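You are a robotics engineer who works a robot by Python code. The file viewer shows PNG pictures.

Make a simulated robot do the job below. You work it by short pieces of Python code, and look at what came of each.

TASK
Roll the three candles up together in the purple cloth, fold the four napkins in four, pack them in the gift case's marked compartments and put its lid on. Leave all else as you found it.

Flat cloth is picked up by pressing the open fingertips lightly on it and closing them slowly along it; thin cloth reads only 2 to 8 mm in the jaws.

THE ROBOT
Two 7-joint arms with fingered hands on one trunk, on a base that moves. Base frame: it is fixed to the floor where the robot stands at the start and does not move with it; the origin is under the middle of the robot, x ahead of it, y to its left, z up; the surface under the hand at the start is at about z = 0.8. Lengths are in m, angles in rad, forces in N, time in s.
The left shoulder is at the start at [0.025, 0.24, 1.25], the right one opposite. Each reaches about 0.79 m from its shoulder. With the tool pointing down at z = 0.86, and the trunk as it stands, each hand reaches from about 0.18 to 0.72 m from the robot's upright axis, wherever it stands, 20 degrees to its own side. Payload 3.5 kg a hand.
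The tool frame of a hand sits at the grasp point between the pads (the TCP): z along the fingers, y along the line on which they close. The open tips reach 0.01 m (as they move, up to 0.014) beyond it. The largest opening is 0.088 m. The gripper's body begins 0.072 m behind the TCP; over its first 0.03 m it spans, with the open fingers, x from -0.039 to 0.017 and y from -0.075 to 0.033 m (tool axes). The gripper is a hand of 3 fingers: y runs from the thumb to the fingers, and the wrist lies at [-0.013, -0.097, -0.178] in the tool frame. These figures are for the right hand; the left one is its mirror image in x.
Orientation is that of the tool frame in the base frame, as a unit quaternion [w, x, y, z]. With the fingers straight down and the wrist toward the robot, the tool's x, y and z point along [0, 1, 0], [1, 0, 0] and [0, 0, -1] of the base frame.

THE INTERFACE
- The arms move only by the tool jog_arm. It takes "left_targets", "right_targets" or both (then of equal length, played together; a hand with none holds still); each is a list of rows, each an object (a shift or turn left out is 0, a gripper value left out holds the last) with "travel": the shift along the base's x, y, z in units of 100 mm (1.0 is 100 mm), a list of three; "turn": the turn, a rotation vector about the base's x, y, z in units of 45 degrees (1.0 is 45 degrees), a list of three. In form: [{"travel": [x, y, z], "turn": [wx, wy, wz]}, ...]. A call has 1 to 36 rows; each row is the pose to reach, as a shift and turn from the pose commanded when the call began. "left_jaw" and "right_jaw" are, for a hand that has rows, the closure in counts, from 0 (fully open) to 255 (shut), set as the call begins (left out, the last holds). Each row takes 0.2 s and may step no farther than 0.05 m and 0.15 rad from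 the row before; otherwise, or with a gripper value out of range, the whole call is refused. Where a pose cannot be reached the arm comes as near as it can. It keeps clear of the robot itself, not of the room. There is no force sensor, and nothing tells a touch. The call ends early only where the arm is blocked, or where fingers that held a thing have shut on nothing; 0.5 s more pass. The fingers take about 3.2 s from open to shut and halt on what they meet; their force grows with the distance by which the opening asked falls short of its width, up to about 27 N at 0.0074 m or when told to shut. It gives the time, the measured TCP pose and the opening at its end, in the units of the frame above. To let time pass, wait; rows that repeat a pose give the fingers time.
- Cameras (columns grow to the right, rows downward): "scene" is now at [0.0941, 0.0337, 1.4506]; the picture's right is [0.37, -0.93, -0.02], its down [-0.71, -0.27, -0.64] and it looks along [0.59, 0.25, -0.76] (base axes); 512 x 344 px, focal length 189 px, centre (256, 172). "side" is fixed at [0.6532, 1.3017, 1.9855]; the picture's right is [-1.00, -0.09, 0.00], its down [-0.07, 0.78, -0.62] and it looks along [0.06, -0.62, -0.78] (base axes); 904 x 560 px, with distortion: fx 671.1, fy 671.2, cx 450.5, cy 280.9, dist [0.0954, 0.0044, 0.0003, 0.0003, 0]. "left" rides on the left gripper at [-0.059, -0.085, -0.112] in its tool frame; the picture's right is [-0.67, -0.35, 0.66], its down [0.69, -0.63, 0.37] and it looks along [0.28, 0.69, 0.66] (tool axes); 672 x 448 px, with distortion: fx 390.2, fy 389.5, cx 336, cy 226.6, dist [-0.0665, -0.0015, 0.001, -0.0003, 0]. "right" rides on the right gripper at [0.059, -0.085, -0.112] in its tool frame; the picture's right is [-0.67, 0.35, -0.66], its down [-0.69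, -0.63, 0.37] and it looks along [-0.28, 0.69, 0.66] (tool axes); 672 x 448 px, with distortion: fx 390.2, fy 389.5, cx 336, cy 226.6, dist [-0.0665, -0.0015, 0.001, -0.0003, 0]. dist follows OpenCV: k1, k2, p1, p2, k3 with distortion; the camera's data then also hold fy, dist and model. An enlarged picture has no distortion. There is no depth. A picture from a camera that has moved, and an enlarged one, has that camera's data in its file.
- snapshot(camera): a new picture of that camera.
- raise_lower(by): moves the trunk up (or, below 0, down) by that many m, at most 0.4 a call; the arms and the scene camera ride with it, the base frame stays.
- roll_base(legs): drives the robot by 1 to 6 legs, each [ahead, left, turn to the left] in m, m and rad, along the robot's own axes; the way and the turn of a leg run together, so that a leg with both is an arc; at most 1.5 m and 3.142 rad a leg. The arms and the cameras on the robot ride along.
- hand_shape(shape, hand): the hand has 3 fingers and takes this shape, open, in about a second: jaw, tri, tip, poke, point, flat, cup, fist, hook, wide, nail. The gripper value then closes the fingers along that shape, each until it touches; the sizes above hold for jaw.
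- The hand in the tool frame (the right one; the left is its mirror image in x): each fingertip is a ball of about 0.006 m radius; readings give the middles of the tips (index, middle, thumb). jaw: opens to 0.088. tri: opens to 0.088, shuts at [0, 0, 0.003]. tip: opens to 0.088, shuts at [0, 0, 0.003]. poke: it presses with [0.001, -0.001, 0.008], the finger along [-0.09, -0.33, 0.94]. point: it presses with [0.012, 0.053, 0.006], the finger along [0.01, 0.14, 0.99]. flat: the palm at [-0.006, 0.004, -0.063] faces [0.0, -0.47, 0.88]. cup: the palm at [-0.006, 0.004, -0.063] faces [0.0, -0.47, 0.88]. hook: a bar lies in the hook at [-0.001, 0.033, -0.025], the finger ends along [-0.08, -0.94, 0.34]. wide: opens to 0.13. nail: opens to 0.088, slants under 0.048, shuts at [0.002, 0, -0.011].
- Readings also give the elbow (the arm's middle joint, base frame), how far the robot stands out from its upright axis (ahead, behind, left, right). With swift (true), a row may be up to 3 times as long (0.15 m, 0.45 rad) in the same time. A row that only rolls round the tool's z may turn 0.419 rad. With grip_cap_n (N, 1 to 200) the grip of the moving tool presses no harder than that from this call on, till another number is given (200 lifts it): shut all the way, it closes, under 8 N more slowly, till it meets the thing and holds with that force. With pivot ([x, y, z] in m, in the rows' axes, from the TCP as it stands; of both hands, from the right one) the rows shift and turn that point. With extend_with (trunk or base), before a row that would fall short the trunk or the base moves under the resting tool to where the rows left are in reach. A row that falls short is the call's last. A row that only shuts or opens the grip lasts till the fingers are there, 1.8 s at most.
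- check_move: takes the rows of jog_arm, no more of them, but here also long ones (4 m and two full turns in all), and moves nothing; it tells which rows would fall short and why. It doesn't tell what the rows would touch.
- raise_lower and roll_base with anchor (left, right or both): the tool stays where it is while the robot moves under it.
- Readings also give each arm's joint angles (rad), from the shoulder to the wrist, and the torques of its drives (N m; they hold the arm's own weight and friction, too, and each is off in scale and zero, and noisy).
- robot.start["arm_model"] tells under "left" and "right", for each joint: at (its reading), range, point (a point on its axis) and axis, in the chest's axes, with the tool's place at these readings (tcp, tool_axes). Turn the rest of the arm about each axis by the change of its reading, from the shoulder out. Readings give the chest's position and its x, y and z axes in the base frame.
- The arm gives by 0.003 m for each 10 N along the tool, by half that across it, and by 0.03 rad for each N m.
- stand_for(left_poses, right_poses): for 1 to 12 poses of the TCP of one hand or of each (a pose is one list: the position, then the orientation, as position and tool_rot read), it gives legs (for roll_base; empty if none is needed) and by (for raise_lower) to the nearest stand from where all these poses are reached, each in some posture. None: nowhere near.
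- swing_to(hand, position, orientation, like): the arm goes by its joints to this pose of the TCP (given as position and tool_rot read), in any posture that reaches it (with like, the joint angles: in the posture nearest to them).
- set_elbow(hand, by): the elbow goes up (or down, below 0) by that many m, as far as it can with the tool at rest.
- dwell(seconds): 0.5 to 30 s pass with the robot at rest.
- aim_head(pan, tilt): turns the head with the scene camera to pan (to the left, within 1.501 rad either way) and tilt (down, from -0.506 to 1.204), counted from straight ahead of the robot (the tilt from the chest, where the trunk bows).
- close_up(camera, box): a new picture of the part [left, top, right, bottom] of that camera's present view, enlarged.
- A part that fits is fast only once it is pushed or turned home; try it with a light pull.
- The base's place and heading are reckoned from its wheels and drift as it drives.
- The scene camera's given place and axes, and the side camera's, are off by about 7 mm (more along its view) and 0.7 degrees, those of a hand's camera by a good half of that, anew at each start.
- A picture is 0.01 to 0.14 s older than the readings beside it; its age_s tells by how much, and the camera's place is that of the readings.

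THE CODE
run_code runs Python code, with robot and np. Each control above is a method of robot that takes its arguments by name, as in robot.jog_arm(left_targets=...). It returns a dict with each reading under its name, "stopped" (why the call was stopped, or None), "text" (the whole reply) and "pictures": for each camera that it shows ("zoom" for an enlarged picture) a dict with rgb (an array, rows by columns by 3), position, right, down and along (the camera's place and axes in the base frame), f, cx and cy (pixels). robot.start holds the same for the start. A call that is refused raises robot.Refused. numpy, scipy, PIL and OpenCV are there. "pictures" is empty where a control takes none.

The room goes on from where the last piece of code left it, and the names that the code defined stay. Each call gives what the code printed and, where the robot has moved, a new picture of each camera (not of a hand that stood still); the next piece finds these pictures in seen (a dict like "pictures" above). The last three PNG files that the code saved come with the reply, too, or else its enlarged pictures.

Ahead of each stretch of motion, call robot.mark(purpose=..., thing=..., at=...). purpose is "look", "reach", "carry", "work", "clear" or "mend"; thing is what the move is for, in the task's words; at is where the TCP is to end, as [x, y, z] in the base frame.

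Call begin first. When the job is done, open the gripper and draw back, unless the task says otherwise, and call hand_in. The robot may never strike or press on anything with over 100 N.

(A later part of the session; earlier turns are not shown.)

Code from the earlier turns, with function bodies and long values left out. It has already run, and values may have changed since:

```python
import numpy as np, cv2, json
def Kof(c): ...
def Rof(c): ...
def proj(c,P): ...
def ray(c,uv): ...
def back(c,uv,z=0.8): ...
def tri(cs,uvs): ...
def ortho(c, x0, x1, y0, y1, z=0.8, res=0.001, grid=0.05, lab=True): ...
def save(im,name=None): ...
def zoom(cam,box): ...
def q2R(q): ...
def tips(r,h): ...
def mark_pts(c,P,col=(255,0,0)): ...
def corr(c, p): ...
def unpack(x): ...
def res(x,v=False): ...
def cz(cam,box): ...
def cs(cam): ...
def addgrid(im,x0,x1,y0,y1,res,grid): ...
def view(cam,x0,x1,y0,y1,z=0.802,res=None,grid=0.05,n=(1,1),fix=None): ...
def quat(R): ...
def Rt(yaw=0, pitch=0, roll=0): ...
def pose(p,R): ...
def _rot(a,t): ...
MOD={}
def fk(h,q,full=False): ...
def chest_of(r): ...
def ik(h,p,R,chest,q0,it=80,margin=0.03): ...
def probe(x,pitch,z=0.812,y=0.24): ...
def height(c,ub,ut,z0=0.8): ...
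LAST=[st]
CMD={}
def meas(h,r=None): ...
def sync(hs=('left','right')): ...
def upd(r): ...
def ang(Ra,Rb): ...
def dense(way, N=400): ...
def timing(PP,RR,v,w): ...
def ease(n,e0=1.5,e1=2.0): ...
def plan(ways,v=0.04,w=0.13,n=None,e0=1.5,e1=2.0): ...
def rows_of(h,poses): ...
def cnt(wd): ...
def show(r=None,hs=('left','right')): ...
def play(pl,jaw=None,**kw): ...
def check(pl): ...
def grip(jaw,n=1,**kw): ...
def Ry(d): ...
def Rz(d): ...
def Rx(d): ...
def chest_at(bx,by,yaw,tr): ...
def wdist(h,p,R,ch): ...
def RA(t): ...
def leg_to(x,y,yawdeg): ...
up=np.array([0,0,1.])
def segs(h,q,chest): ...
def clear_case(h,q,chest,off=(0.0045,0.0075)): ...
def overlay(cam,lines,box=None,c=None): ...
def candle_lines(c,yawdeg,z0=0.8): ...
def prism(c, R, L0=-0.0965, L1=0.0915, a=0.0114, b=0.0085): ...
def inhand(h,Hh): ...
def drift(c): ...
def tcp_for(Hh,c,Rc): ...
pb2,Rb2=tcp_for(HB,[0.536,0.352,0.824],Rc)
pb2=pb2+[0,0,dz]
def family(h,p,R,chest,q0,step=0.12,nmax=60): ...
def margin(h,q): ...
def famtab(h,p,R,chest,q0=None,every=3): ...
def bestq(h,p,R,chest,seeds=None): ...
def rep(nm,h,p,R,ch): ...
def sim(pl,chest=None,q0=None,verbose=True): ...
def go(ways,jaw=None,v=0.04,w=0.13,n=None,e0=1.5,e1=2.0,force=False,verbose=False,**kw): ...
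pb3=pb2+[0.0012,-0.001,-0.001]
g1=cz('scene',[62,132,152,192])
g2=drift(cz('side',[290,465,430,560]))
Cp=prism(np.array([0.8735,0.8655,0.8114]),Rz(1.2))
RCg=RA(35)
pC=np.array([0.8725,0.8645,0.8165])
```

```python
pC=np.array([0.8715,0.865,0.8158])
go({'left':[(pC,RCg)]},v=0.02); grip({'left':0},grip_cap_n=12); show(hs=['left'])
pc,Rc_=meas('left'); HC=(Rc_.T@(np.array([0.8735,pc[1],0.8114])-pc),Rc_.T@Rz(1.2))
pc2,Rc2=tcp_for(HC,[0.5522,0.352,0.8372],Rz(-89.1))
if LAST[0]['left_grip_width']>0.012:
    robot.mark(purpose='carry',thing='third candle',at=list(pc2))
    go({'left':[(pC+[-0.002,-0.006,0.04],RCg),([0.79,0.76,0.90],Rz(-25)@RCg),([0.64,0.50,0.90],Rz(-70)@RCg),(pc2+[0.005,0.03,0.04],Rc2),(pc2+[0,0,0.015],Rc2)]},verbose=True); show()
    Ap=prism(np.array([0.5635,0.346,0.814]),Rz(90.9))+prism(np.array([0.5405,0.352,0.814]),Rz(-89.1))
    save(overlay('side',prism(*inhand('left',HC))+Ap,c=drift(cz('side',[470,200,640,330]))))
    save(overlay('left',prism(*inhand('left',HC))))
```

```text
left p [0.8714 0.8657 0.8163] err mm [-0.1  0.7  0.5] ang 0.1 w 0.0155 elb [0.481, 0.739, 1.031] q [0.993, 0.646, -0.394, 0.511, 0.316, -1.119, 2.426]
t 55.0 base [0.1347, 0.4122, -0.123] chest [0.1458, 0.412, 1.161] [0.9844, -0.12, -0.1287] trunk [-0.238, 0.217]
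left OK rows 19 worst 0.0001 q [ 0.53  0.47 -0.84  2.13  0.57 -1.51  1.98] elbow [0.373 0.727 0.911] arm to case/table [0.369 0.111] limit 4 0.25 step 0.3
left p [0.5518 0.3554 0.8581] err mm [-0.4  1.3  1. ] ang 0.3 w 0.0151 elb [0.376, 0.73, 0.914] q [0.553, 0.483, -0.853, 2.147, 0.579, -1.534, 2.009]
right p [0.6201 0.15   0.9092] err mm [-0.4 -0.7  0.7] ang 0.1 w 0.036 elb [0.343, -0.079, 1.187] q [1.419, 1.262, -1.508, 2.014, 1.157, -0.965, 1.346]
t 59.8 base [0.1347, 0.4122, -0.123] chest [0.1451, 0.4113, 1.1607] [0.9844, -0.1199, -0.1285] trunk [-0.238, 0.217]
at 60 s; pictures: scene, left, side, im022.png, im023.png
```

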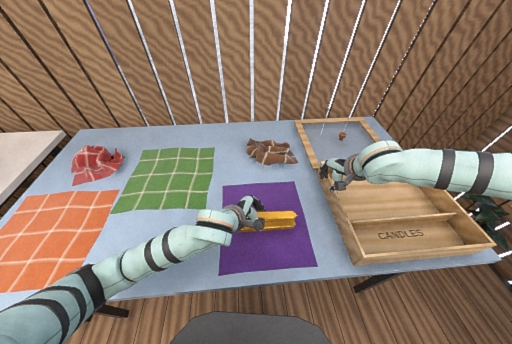

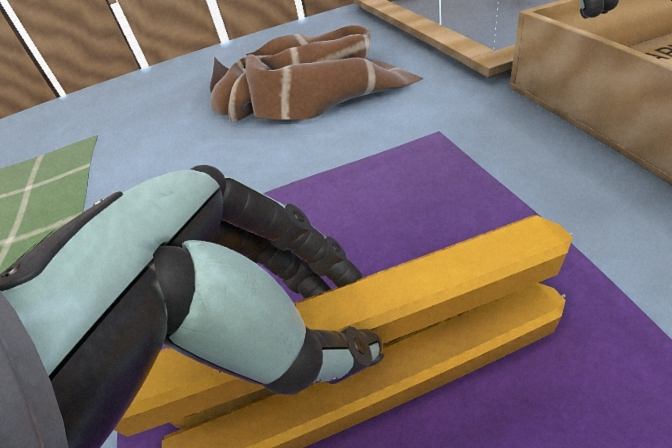

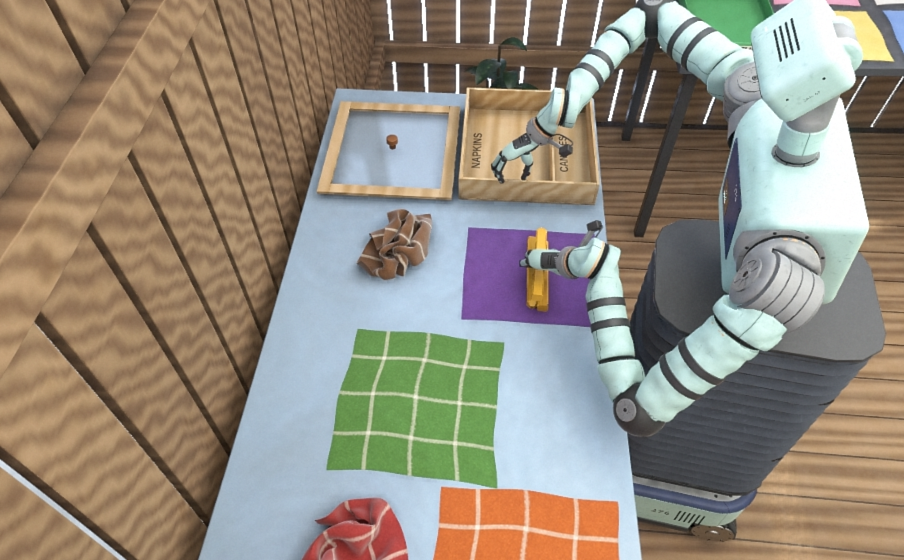

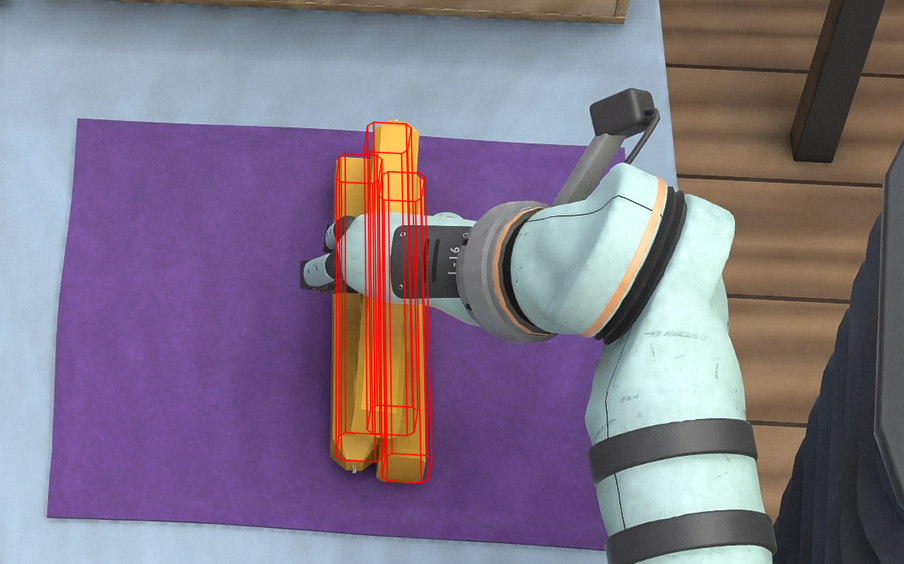

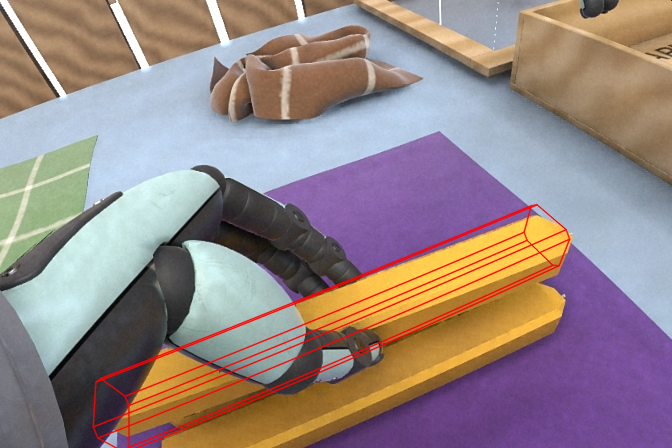

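```python
Rc3=Rz(3.2)@Rc2; pc3=pc2+[-0.0008,-0.003,-0.001]
go({'left':[(pc3,Rc3)]},v=0.012,w=0.04)
robot.mark(purpose='clear',thing='third candle',at=[0.55,0.45,0.90])
grip({'left':0.034}); show()
save(overlay('side',[],c=drift(cz('side',[470,200,640,330]))))
```

```text
left p [0.5509 0.3525 0.8425] err mm [-0.5  1.4  1.4] ang 0.1 w 0.0356 elb [0.368, 0.725, 0.907] q [0.527, 0.457, -0.883, 2.114, 0.496, -1.525, 2.061]
right p [0.6201 0.15   0.9092] err mm [-0.4 -0.7  0.7] ang 0.1 w 0.036 elb [0.343, -0.079, 1.187] q [1.417, 1.26, -1.508, 2.014, 1.155, -0.965, 1.346]
t 62.4 base [0.1347, 0.4122, -0.123] chest [0.1449, 0.4112, 1.1608] [0.9845, -0.1199, -0.1282] trunk [-0.238, 0.217]
at 62 s; pictures: scene, left, side, im024.png
```

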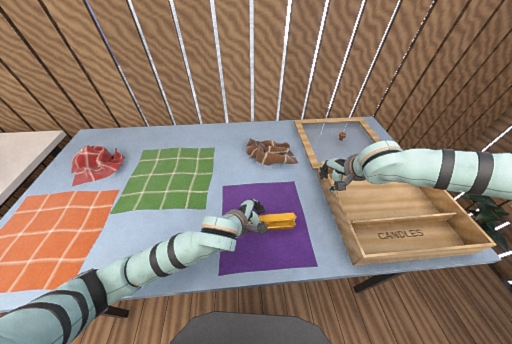

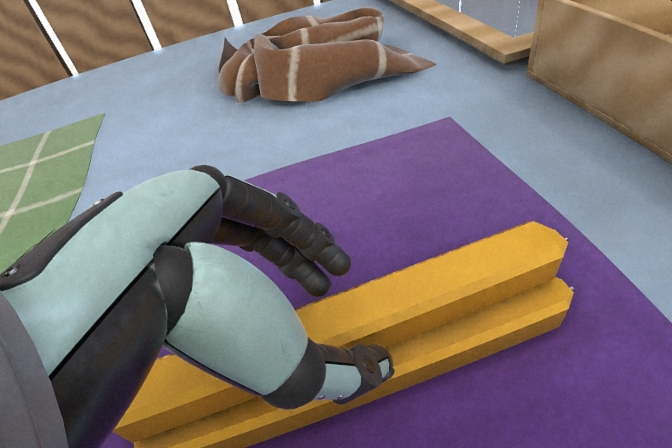

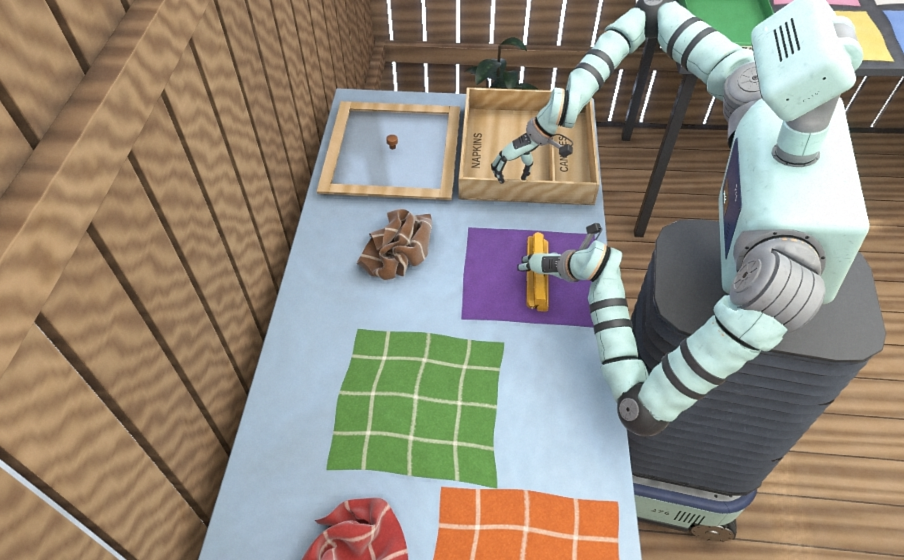

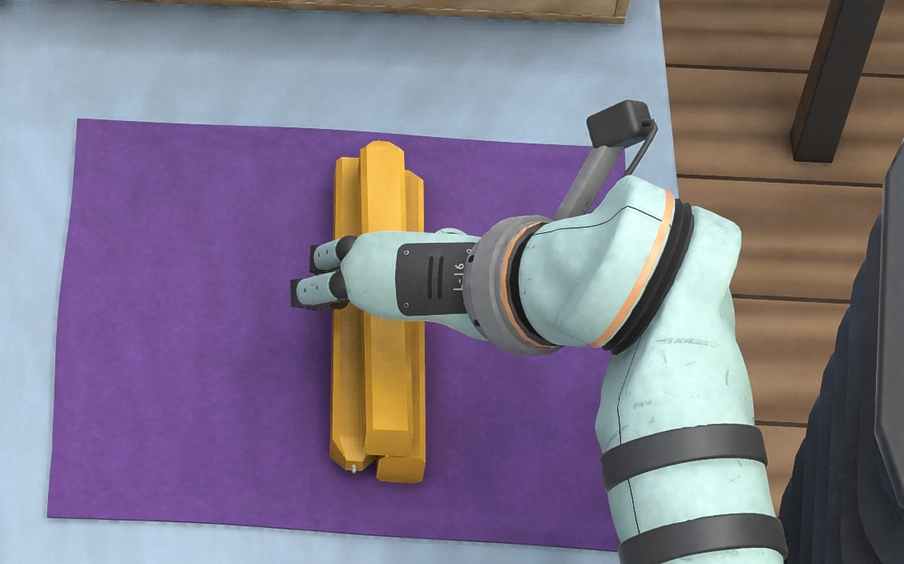

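```python
def chain(h,poses,chest,q0):
    old=CMD[h]; CMD[h]=(np.array(poses[0][0]),poses[0][1]); pl=plan({h:poses[1:]})[h]; CMD[h]=old
    q,e=ik(h,*poses[0],chest,q0,it=200); Q=[q]; worst=e
    for p,R in pl:
        q,e=ik(h,p,R,chest,q); worst=max(worst,e); Q.append(q)
    Q=np.array(Q); mg=np.minimum(Q-MOD[h]['lo'],MOD[h]['hi']-Q).min(0); ez=min(segs(h,q,chest)[3][2] for q in Q)
    return round(worst,4),(int(mg.argmin()+1),round(float(mg.min()),2)),round(float(ez),2),round(float(Q[:,1].min()),2),Q
yl=0.449
seq=[([0.44,yl,0.81],Rt()),([0.48,yl,0.87],Rt(0,-20)),([0.552,yl,0.865],Rt(0,-50)),([0.61,yl,0.88],Rt(0,-50)),([0.69,yl,0.85],Rt()),([0.69,yl,0.81],Rt()),([0.62,yl,0.89],Rt(0,15)),([0.53,yl,0.85],Rt(0,40)),([0.48,yl,0.86],Rt(0,40))]
for bx in (0.0,0.04,0.08):
    for tr in (0,-0.05,-0.09):
        ch=chest_at(bx,0.349,0,tr)
        for q0 in ([0.3,0.6,-0.5,2,0.6,-1.4,1.3],[0.7,0.9,-1.2,2,0.6,-1.4,1.9]):
            o=chain('left',seq,ch,q0); print(bx,tr,o[:4],o[4][0].round(2))
```

```text
0.0 0 (np.float64(0.1467), (3, 0.03), 0.98, -0.25) [ 0.36  0.36 -0.74  1.71  0.41 -1.49  1.34]
0.0 0 (np.float64(0.1467), (3, 0.03), 1.01, -0.25) [ 0.76  0.63 -1.28  1.73  0.62 -1.43  1.86]
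0.0 -0.05 (np.float64(0.0537), (4, 0.03), 0.93, 0.07) [ 0.39  0.37 -0.68  1.91  0.53 -1.73  1.39]
0.0 -0.05 (np.float64(0.0536), (4, 0.03), 0.95, 0.07) [ 0.81  0.7  -1.2   1.93  0.75 -1.63  1.91]
0.0 -0.09 (np.float64(0.0363), (4, 0.03), 0.88, 0.04) [ 0.43  0.36 -0.62  2.05  0.64 -1.93  1.44]
0.0 -0.09 (np.float64(0.0362), (4, 0.03), 0.88, 0.11) [ 0.86  0.74 -1.14  2.06  0.88 -1.79  1.97]
0.04 0 (np.float64(0.0448), (4, 0.03), 0.97, 0.03) [ 0.26  0.37 -0.76  1.84  0.37 -1.55  1.38]
0.04 0 (np.float64(0.0446), (4, 0.03), 0.99, 0.04) [ 0.68  0.65 -1.29  1.86  0.58 -1.54  1.94]
0.04 -0.05 (np.float64(0.0186), (4, 0.03), 0.91, 0.03) [ 0.29  0.38 -0.7   2.04  0.49 -1.79  1.42]
0.04 -0.05 (np.float64(0.0187), (4, 0.03), 0.94, 0.08) [ 0.74  0.71 -1.21  2.05  0.72 -1.74  1.99]
0.04 -0.09 (np.float64(0.0033), (6, 0.03), 0.85, -0.37) [ 0.33  0.36 -0.65  2.17  0.6  -2.    1.47]
0.04 -0.09 (np.float64(0.0002), (4, 0.25), 0.96, 0.2) [ 0.78  0.74 -1.15  2.19  0.86 -1.91  2.06]
0.08 0 (np.float64(0.0091), (4, 0.16), 0.97, 0.04) [ 0.16  0.39 -0.79  1.96  0.32 -1.6   1.41]
0.08 0 (np.float64(0.0091), (4, 0.16), 1.04, 0.1) [ 0.61  0.67 -1.31  1.97  0.54 -1.64  2.01]
0.08 -0.05 (np.float64(0.0002), (6, 0.03), 0.9, -0.31) [ 0.19  0.38 -0.74  2.15  0.43 -1.83  1.45]
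0.08 -0.05 (np.float64(0.0001), (4, 0.34), 0.97, 0.31) [ 0.66  0.71 -1.23  2.16  0.69 -1.85  2.06]
0.08 -0.09 (np.float64(0.0289), (6, 0.03), 0.85, -0.37) [ 0.22  0.35 -0.7   2.28  0.54 -2.05  1.49]
0.08 -0.09 (np.float64(0.0001), (4, 0.21), 0.92, 0.4) [ 0.7   0.73 -1.16  2.3   0.84 -2.05  2.14]
at 62 s; pictures: none, as the robot has not moved
```

```python
robot.mark(purpose='clear',thing='third candle',at=[0.58,0.47,0.90])
go({'left':[(pc3+[0,0.012,0.035],Rc3),([0.58,0.47,0.90],Rt(-8,0,-5))]},verbose=True)
robot.mark(purpose='reach',thing='purple cloth',at=[0.44,0.449,0.81])
r=upd(robot.set_elbow(hand='left',by=0.10)); print(r['stopped'])
r=upd(robot.roll_base(legs=[leg_to(0.062,0.349,0.9)])); print(r['stopped']); sync(); show()
r=upd(robot.aim_head(pan=0.0,tilt=0.85))
save(view('scene',0.37,0.77,0.1,0.6,n=(1,1),res=0.0005))
```

```text
left OK rows 7 worst 0.0001 q [ 0.72  0.7  -0.71  2.25  1.13 -2.06  1.85] elbow [0.423 0.772 0.974] arm to case/table [0.363 0.11 ] limit 4 0.26 step 0.14
None
None
left p [0.496  0.4707 0.9012] err mm [0. 0. 0.] ang 0.0 w 0.0353 elb [0.336, 0.78, 1.065] q [1.025, 0.93, -1.066, 2.274, 1.154, -1.817, 2.056]
right p [0.5812 0.1582 0.909 ] err mm [0. 0. 0.] ang 0.0 w 0.036 elb [0.339, -0.108, 1.187] q [1.417, 1.26, -1.508, 2.012, 1.157, -0.963, 1.346]
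t 67.2 base [0.0615, 0.3528, 0.02] chest [0.0736, 0.3495, 1.1607] [0.9915, 0.0211, -0.1282] trunk [-0.237, 0.217]
at 68 s; pictures: scene, right, left, side, im025.png
```

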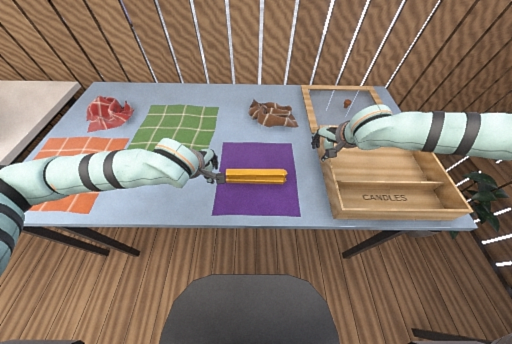

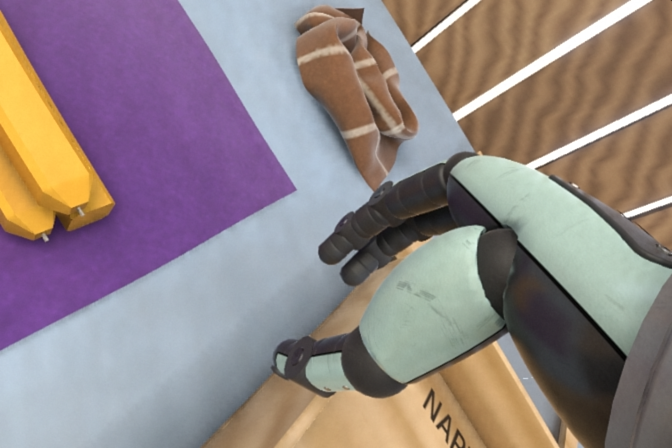

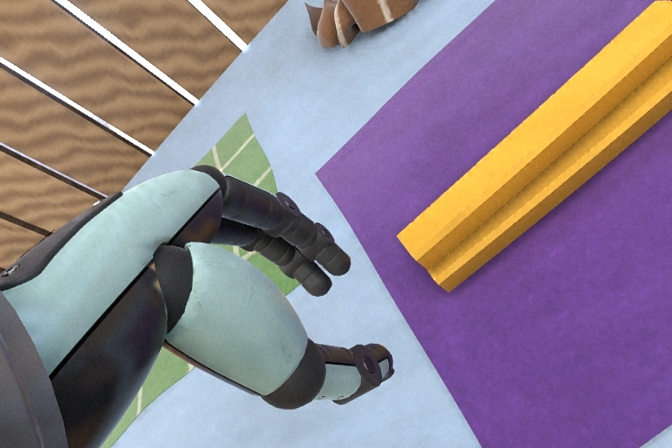

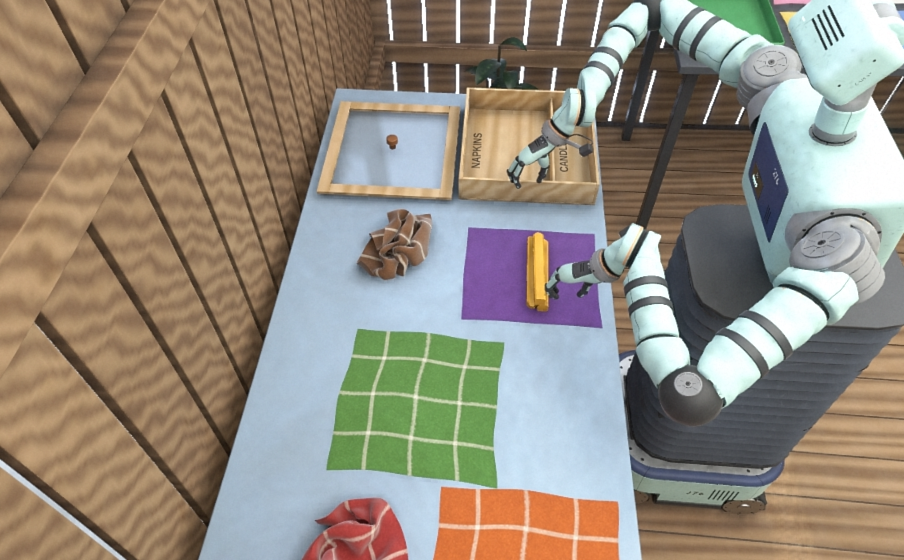

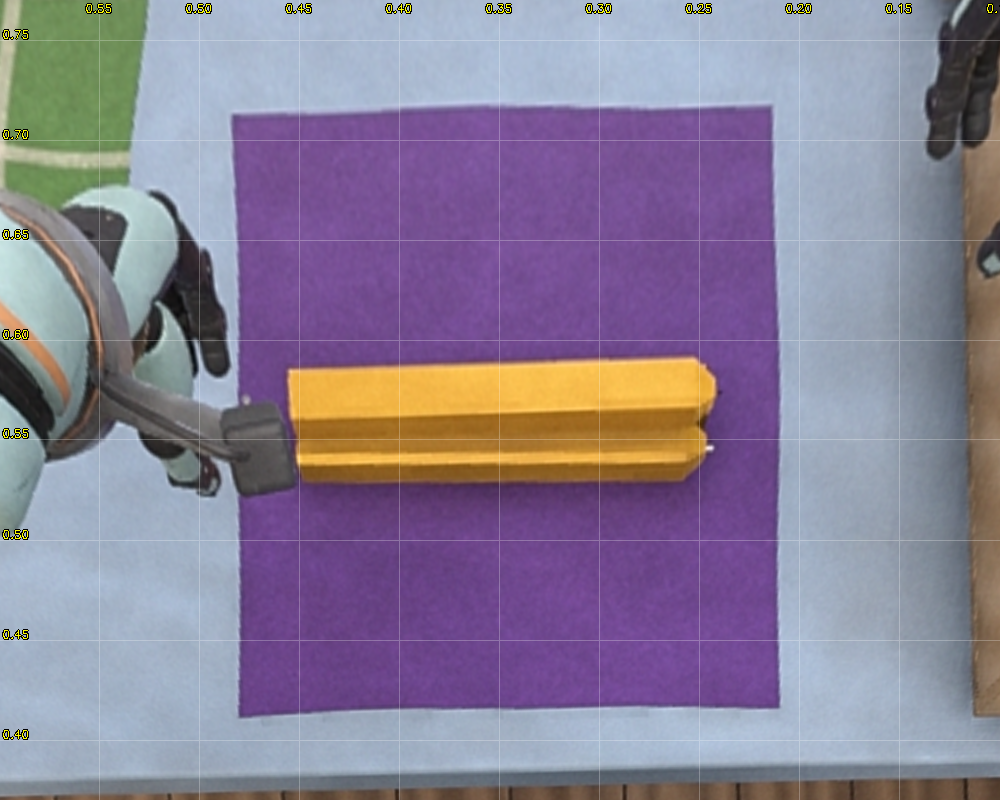

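```python
OFF=[0.002,0.0055]
R0=Rt(0.9)
pl_=np.array([0.441,0.447,0.8085]); pr_=np.array([0.4445,0.247,0.8085])
robot.mark(purpose='reach',thing='purple cloth',at=list(pl_))
go({'left':[(pl_+[0.01,0.003,0.045],R0),(pl_+[0,0,0.012],R0)],'right':[([0.50,0.21,0.895],Rt(4)),(pr_+[0.003,0,0.04],R0),(pr_+[0,0,0.012],R0)]},verbose=True); show()
t0={h:np.array(LAST[0][h+'_joint torques']) for h in CMD}; print(LAST[0]['left_fingertips'],LAST[0]['right_fingertips'])
go({'left':[(pl_,R0)],'right':[(pr_,R0)]},v=0.008); show()
print(LAST[0]['left_fingertips'],LAST[0]['right_fingertips'])
def force(h,t0):
    q=LAST[0][h+'_joint angles']; p,R,P,A=fk(h,q,True); J=np.cross(A,p-P); dt=np.array(LAST[0][h+'_joint torques'])-t0
    return chest_of(LAST[0])[1]@np.linalg.lstsq(J,-dt,rcond=None)[0]
print([force(h,t0[h]).round(1) for h in CMD])
```

```text
left OK rows 7 worst 0.0002 q [ 0.91  0.76 -1.29  2.26  0.94 -1.99  2.24] elbow [0.33  0.745 1.007] arm to case/table [0.372 0.201] limit 4 0.2 step 0.08
right OK rows 7 worst 0.0001 q [ 1.25  0.86 -1.66  2.29  0.94 -1.79  2.48] elbow [ 0.39  -0.036  1.091] arm to case/table [0.17 0.2 ] limit 4 0.16 step 0.31
arms apart 0.082
left p [0.4412 0.4471 0.8202] err mm [ 0.2  0.1 -0.3] ang 0.3 w 0.0353 elb [0.327, 0.746, 1.005] q [0.901, 0.752, -1.279, 2.26, 0.935, -1.995, 2.241]
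right p [0.4444 0.2475 0.8206] err mm [-0.1  0.5  0.1] ang 0.3 w 0.036 elb [0.386, -0.036, 1.09] q [1.239, 0.862, -1.644, 2.3, 0.941, -1.803, 2.468]
t 70.6 base [0.0616, 0.3529, 0.02] chest [0.0738, 0.3505, 1.1611] [0.9916, 0.0211, -0.128] trunk [-0.237, 0.217]
[[-0.0048, 0.0228, 0.0032], [0.0091, 0.023, 0.0026], [0.0006, -0.0236, 0.0016]] [[0.0051, 0.0252, 0.0022], [-0.0101, 0.0249, 0.0026], [-0.0002, -0.0255, 0.0035]]
left p [0.4408 0.447  0.8101] err mm [-0.2  0.   1.6] ang 0.4 w 0.0356 elb [0.324, 0.745, 1.0] q [0.885, 0.745, -1.295, 2.236, 0.89, -1.962, 2.225]
right p [0.4441 0.2481 0.8107] err mm [-0.4  1.1  2.2] ang 0.3 w 0.0364 elb [0.384, -0.035, 1.083] q [1.218, 0.85, -1.653, 2.274, 0.908, -1.785, 2.459]
t 71.6 base [0.0616, 0.3529, 0.02] chest [0.0728, 0.3505, 1.1613] [0.9917, 0.0211, -0.1269] trunk [-0.237, 0.217]
[[-0.0048, 0.0228, 0.0032], [0.0091, 0.023, 0.0026], [0.0006, -0.0236, 0.0016]] [[0.0051, 0.0252, 0.0022], [-0.0101, 0.0249, 0.0026], [-0.0004, -0.0251, 0.0039]]
[array([-0.5,  0.8,  5.9]), array([-0.1, -2. ,  6. ])]
at 72 s; pictures: scene, right, left, side
```

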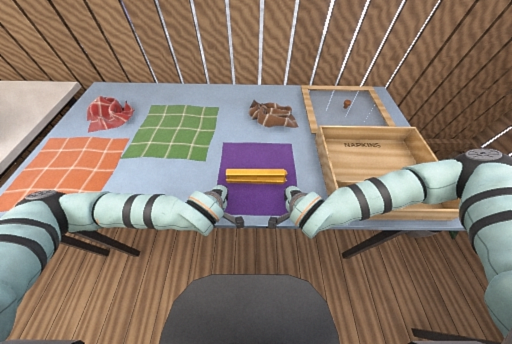

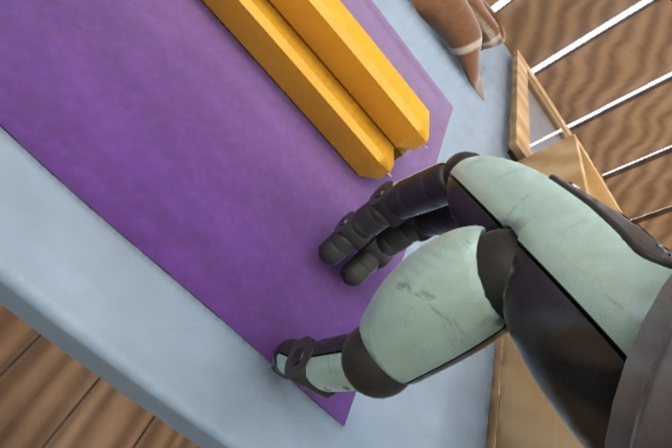

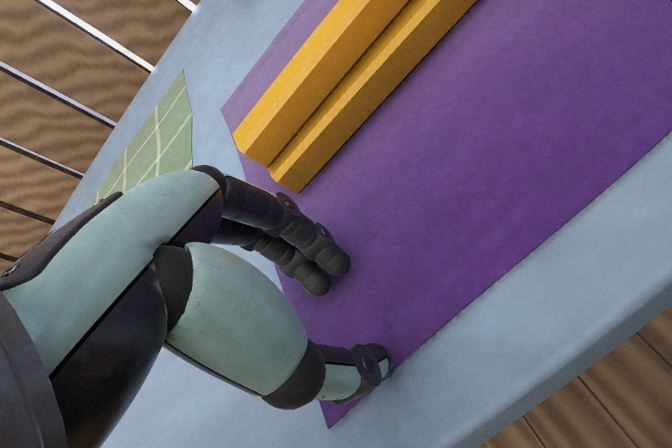

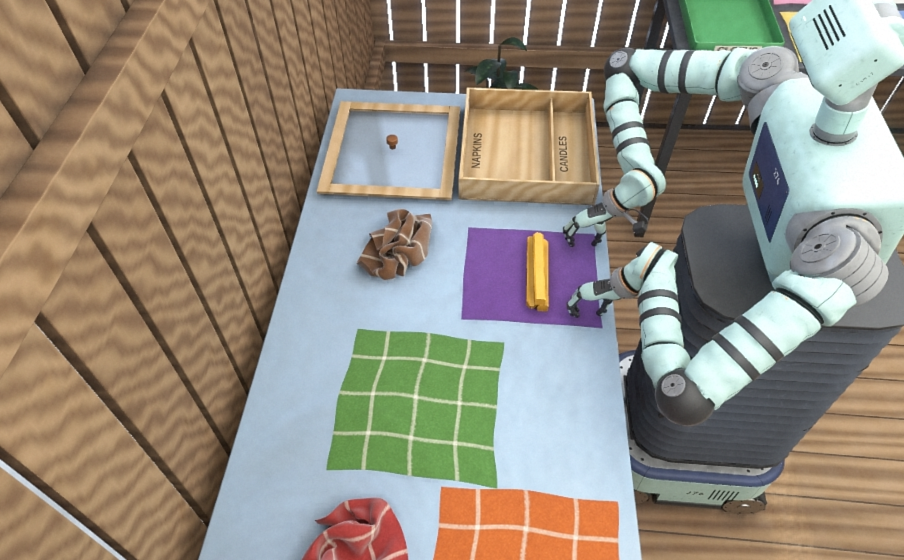

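```python
def pinch(shift,nrow=7,cap=15,extra=2,dz=0.0):
    pl={}
    for h,s in shift.items():
        p,R=CMD[h]; pl[h]=[(p+np.array(s)*min(1,(i+1)/nrow)+up*dz*min(1,(i+1)/nrow),R) for i in range(nrow+extra)]
    return play(pl,{h:0 for h in shift},grip_cap_n=cap)
robot.mark(purpose='work',thing='purple cloth',at=[0.552,0.447,0.865])
r=pinch({'left':[0.017,0,0],'right':[0.017,0,0]},nrow=7,extra=1); show()
save(overlay('side',[],c=drift(cz('side',[500,200,640,340]))))
```

```text
left p [0.4577 0.4461 0.8113] err mm [-0.3 -0.9  2.8] ang 0.4 w 0.0 elb [0.332, 0.744, 1.009] q [0.925, 0.749, -1.29, 2.19, 0.904, -1.904, 2.189]
right p [0.4611 0.2488 0.8106] err mm [-0.4  1.8  2.1] ang 0.3 w 0.0 elb [0.388, -0.033, 1.091] q [1.25, 0.855, -1.655, 2.227, 0.908, -1.712, 2.41]
t 73.7 base [0.0616, 0.3529, 0.02] chest [0.0726, 0.3505, 1.1604] [0.9916, 0.0211, -0.1275] trunk [-0.237, 0.217]
at 74 s; pictures: scene, right, left, side, im026.png
```

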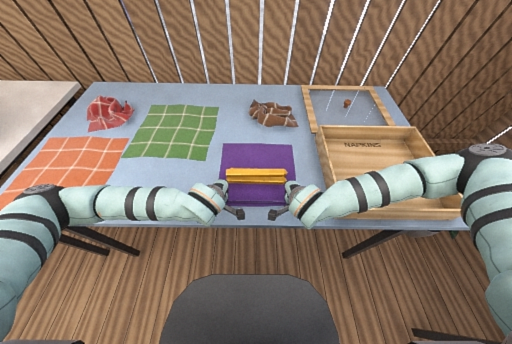

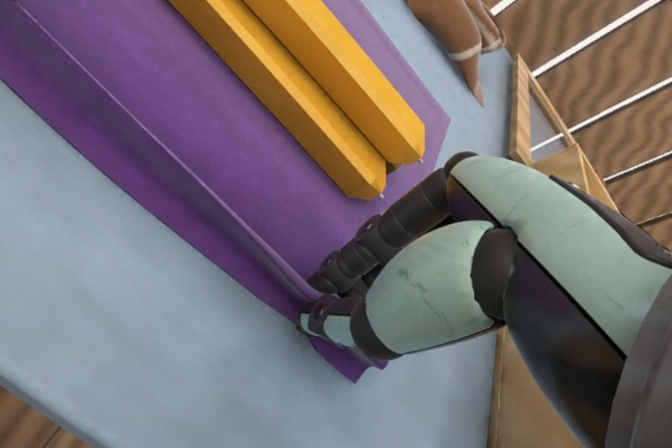

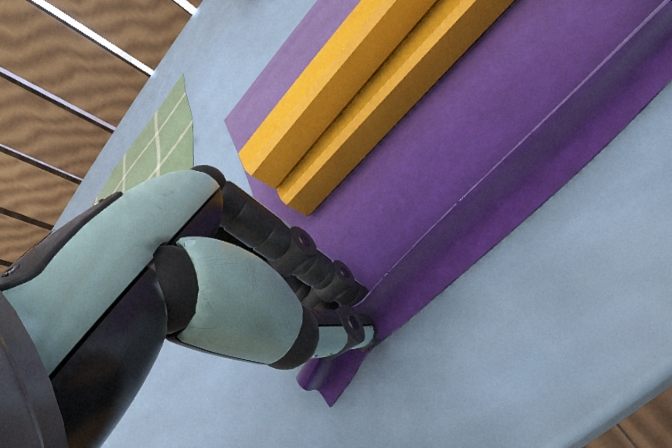

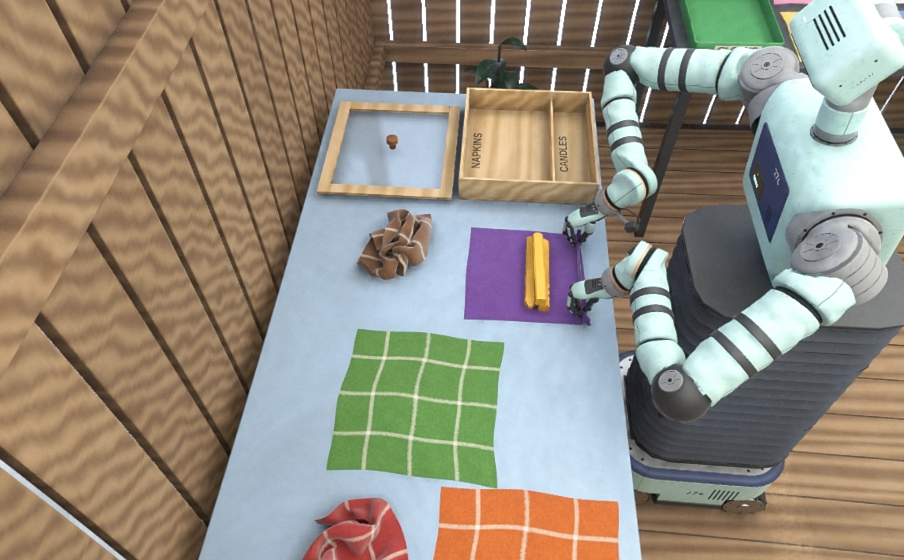

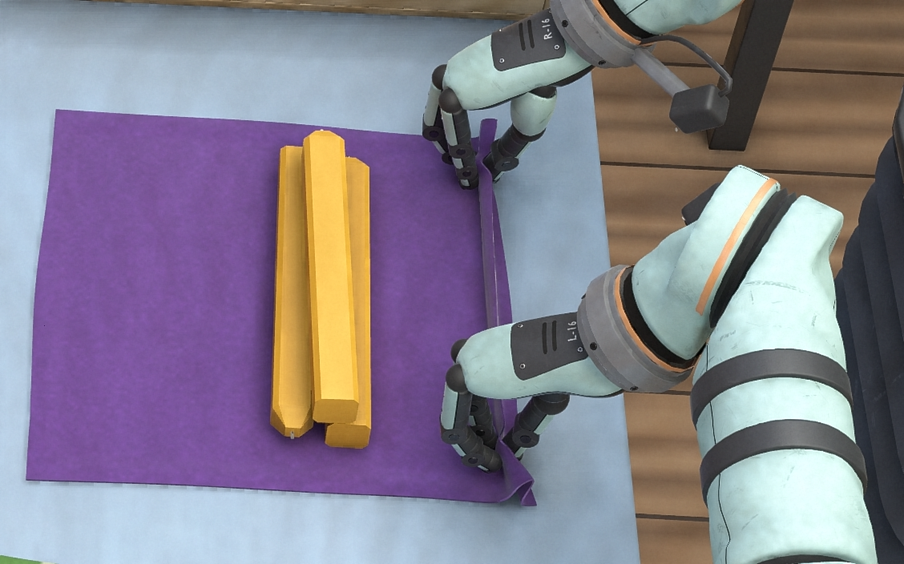

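```python
print(LAST[0]['left_fingertips'],LAST[0]['right_fingertips'])
save(view('side',0.42,0.74,0.17,0.52,z=0.8255,res=0.0004,grid=0.02,fix=drift))
save(cz('left',[250,280,450,430])['rgb']); save(cz('right',[230,250,430,400])['rgb'])
```

```text
[[-0.0052, 0.0022, 0.0031], [0.0087, 0.0007, 0.0039], [0.0, -0.0101, 0.0041]] [[0.003, 0.0019, 0.004], [-0.0088, 0.0023, 0.0024], [-0.0015, -0.0067, 0.0033]]
at 74 s; pictures: im027.png, im028.png, im029.png
```

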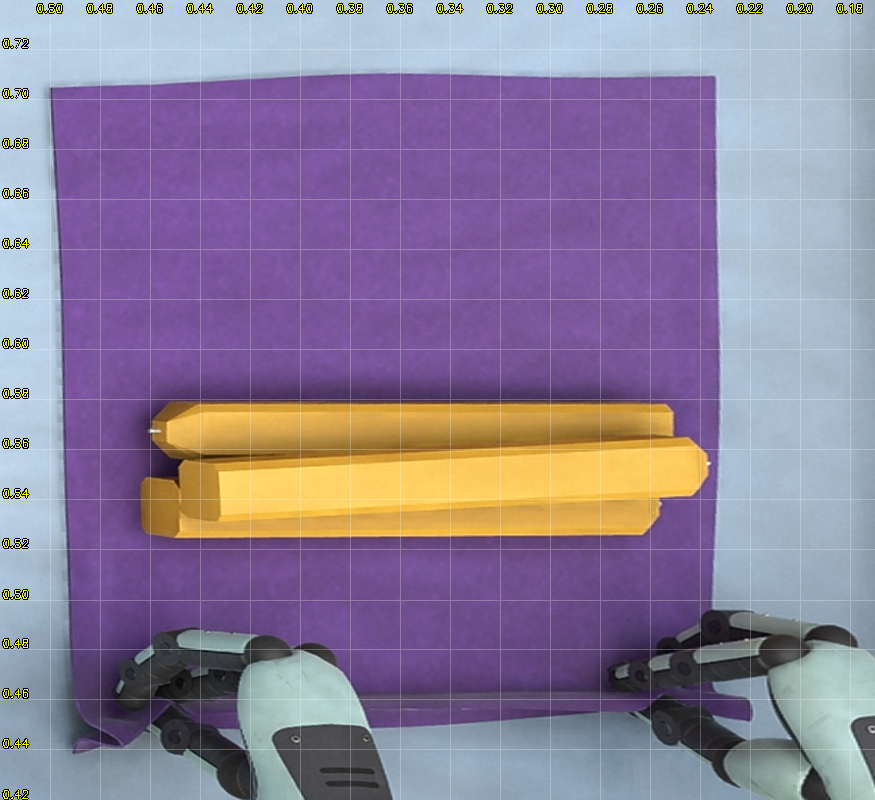

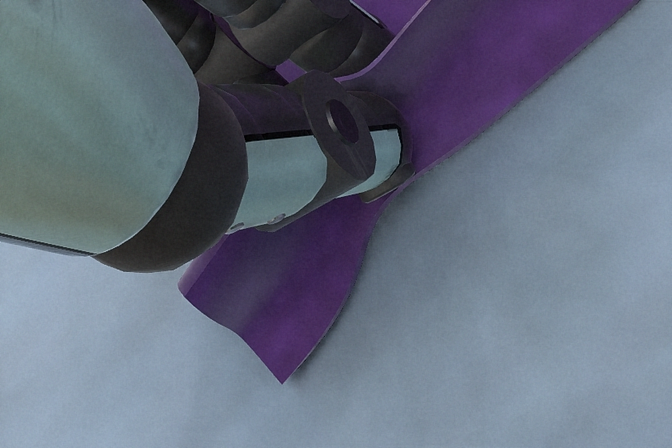

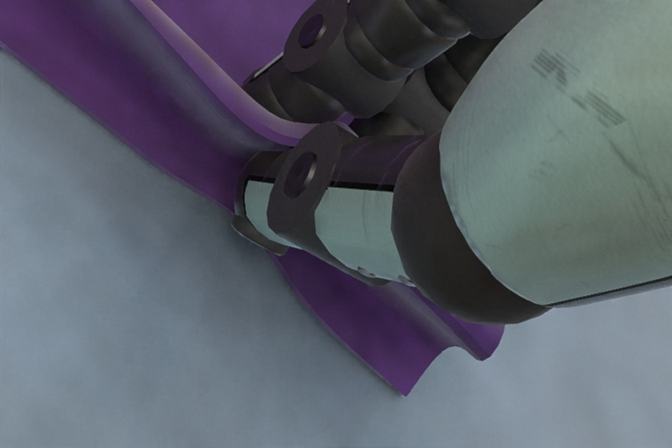

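```python
def two(pts_,yl=0.447,yr=0.248,dx=0.002,yaw=0.3):
    return {'left':[([x,yl,z],Rt(yaw,p)) for x,z,p in pts_],'right':[([x+dx,yr,z],Rt(yaw,p)) for x,z,p in pts_]}
go(two([(0.466,0.832,-4),(0.487,0.857,-16),(0.518,0.871,-32),(0.550,0.870,-46)]),v=0.015,w=0.1,verbose=True); show()
save(overlay('side',[],c=drift(cz('side',[480,190,640,340]))))
```

```text
left OK rows 11 worst 0.0001 q [ 1.3   0.56 -1.11  1.24  2.06 -1.99  1.54] elbow [0.407 0.662 1.084] arm to case/table [0.367 0.193] limit 4 0.33 step 0.17
right OK rows 11 worst 0.0001 q [ 1.5   0.69 -1.49  1.3   2.2  -1.66  1.4 ] elbow [0.427 0.031 1.143] arm to case/table [0.163 0.192] limit 4 0.29 step 0.17
arms apart 0.081
left p [0.5498 0.4464 0.8698] err mm [-0.2 -0.6 -0.2] ang 0.3 w 0.0 elb [0.406, 0.666, 1.084] q [1.3, 0.569, -1.107, 1.276, 2.058, -1.993, 1.564]
right p [0.5526 0.248  0.8698] err mm [ 0.6  0.  -0.2] ang 0.3 w 0.0 elb [0.425, 0.028, 1.142] q [1.485, 0.705, -1.466, 1.333, 2.185, -1.674, 1.422]
t 77.4 base [0.0616, 0.3529, 0.02] chest [0.0755, 0.3504, 1.1603] [0.9913, 0.0211, -0.13] trunk [-0.237, 0.217]
at 77 s; pictures: scene, right, left, side, im030.png
```

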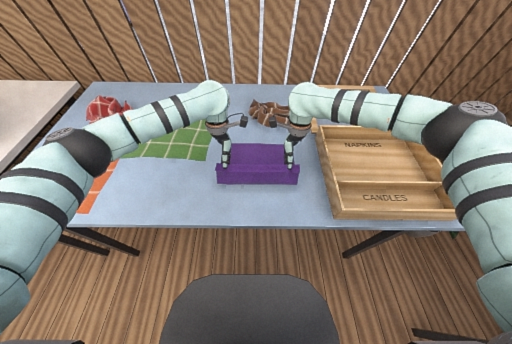

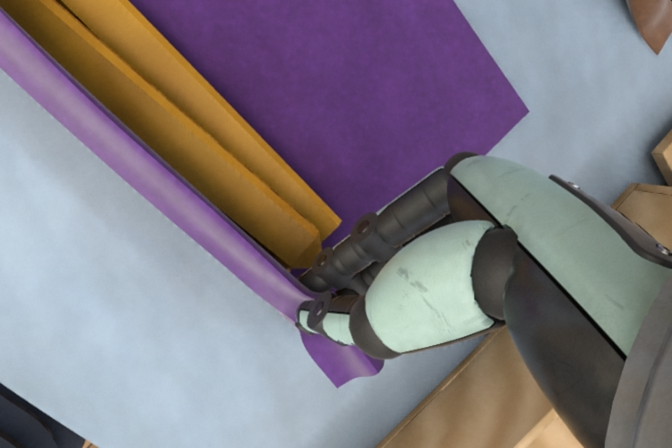

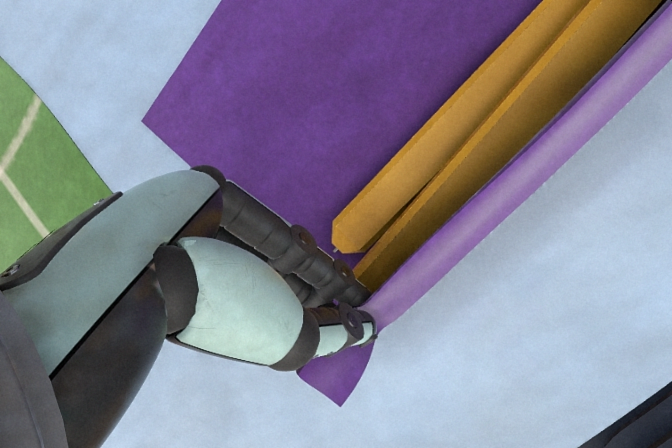

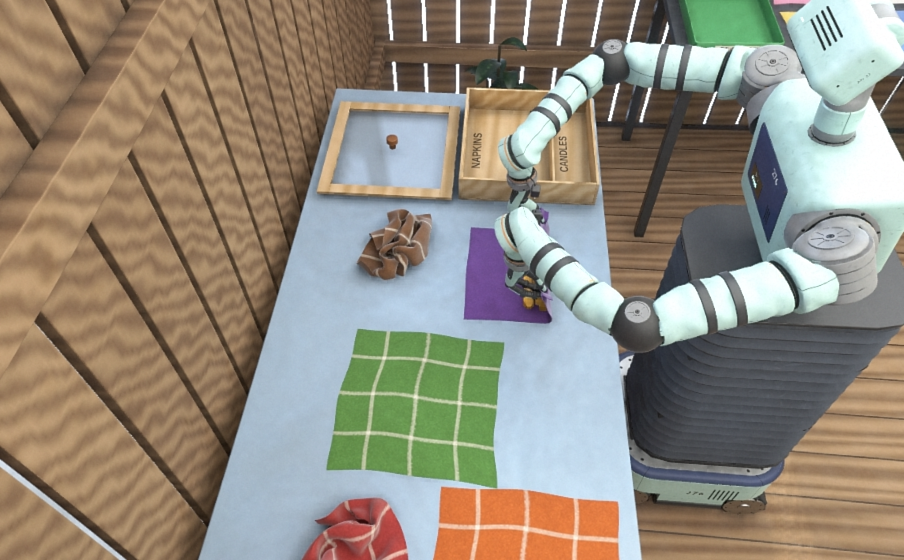

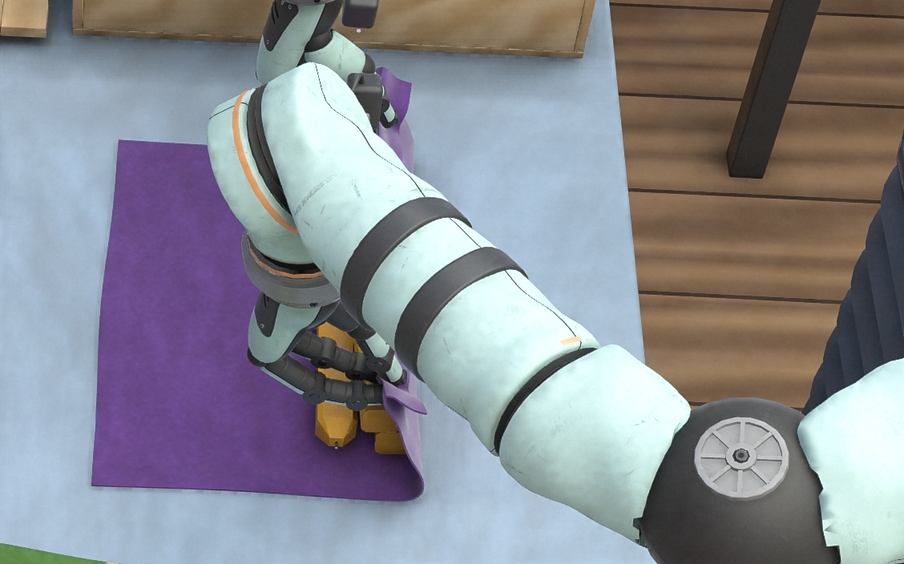

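```python
go(two([(0.562,0.867,-55)]),v=0.01,w=0.08,verbose=True)
save(overlay('side',[],c=drift(cz('side',[490,250,590,335]))))
robot.mark(purpose='clear',thing='purple cloth',at=[0.62,0.447,0.88])
pl=plan(two([(0.566,0.870,-55),(0.59,0.873,-52),(0.615,0.878,-42)]),v=0.012,w=0.08,e0=4); sim(pl); print(check(pl)[:40])
if sim.ok: play(pl,{'left':0.036,'right':0.036})
show(); save(overlay('side',[],c=drift(cz('side',[460,210,600,335])))); save(cz('scene',[205,135,310,205])['rgb'])
```

```text
left OK rows 4 worst 0.0001 q [ 1.35  0.44 -1.12  0.93  2.21 -2.11  1.44] elbow [0.418 0.623 1.085] arm to case/table [0.388 0.248] limit 5 0.65 step 0.13
right OK rows 4 worst 0.0001 q [ 1.48  0.56 -1.47  1.01  2.39 -1.85  1.31] elbow [0.435 0.066 1.126] arm to case/table [0.214 0.248] limit 5 0.47 step 0.13
arms apart 0.081
left OK rows 8 worst 0.0002 q [ 1.4   0.43 -1.09  0.89  1.97 -1.93  1.3 ] elbow [0.422 0.616 1.099] arm to case/table [0.389 0.249] limit 5 0.65 step 0.07
right OK rows 8 worst 0.0002 q [ 1.52  0.56 -1.45  0.97  2.19 -1.69  1.23] elbow [0.438 0.07  1.138] arm to case/table [0.214 0.249] limit 5 0.46 step 0.07
arms apart 0.081
every row is in reach
left fingertips at
left p [0.6142 0.4466 0.8781] err mm [-0.8 -0.4  0.1] ang 0.2 w 0.0353 elb [0.42, 0.619, 1.1] q [1.4, 0.436, -1.091, 0.906, 1.981, -1.939, 1.323]
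right p [0.617  0.2484 0.8783] err mm [0.  0.4 0.3] ang 0.4 w 0.0353 elb [0.434, 0.069, 1.14] q [1.522, 0.572, -1.438, 0.988, 2.189, -1.7, 1.237]
t 81.4 base [0.0616, 0.3529, 0.02] chest [0.0758, 0.3504, 1.1603] [0.9913, 0.0211, -0.1303] trunk [-0.237, 0.217]
at 81 s; pictures: scene, right, left, side, im031.png, im032.png, im033.png
```

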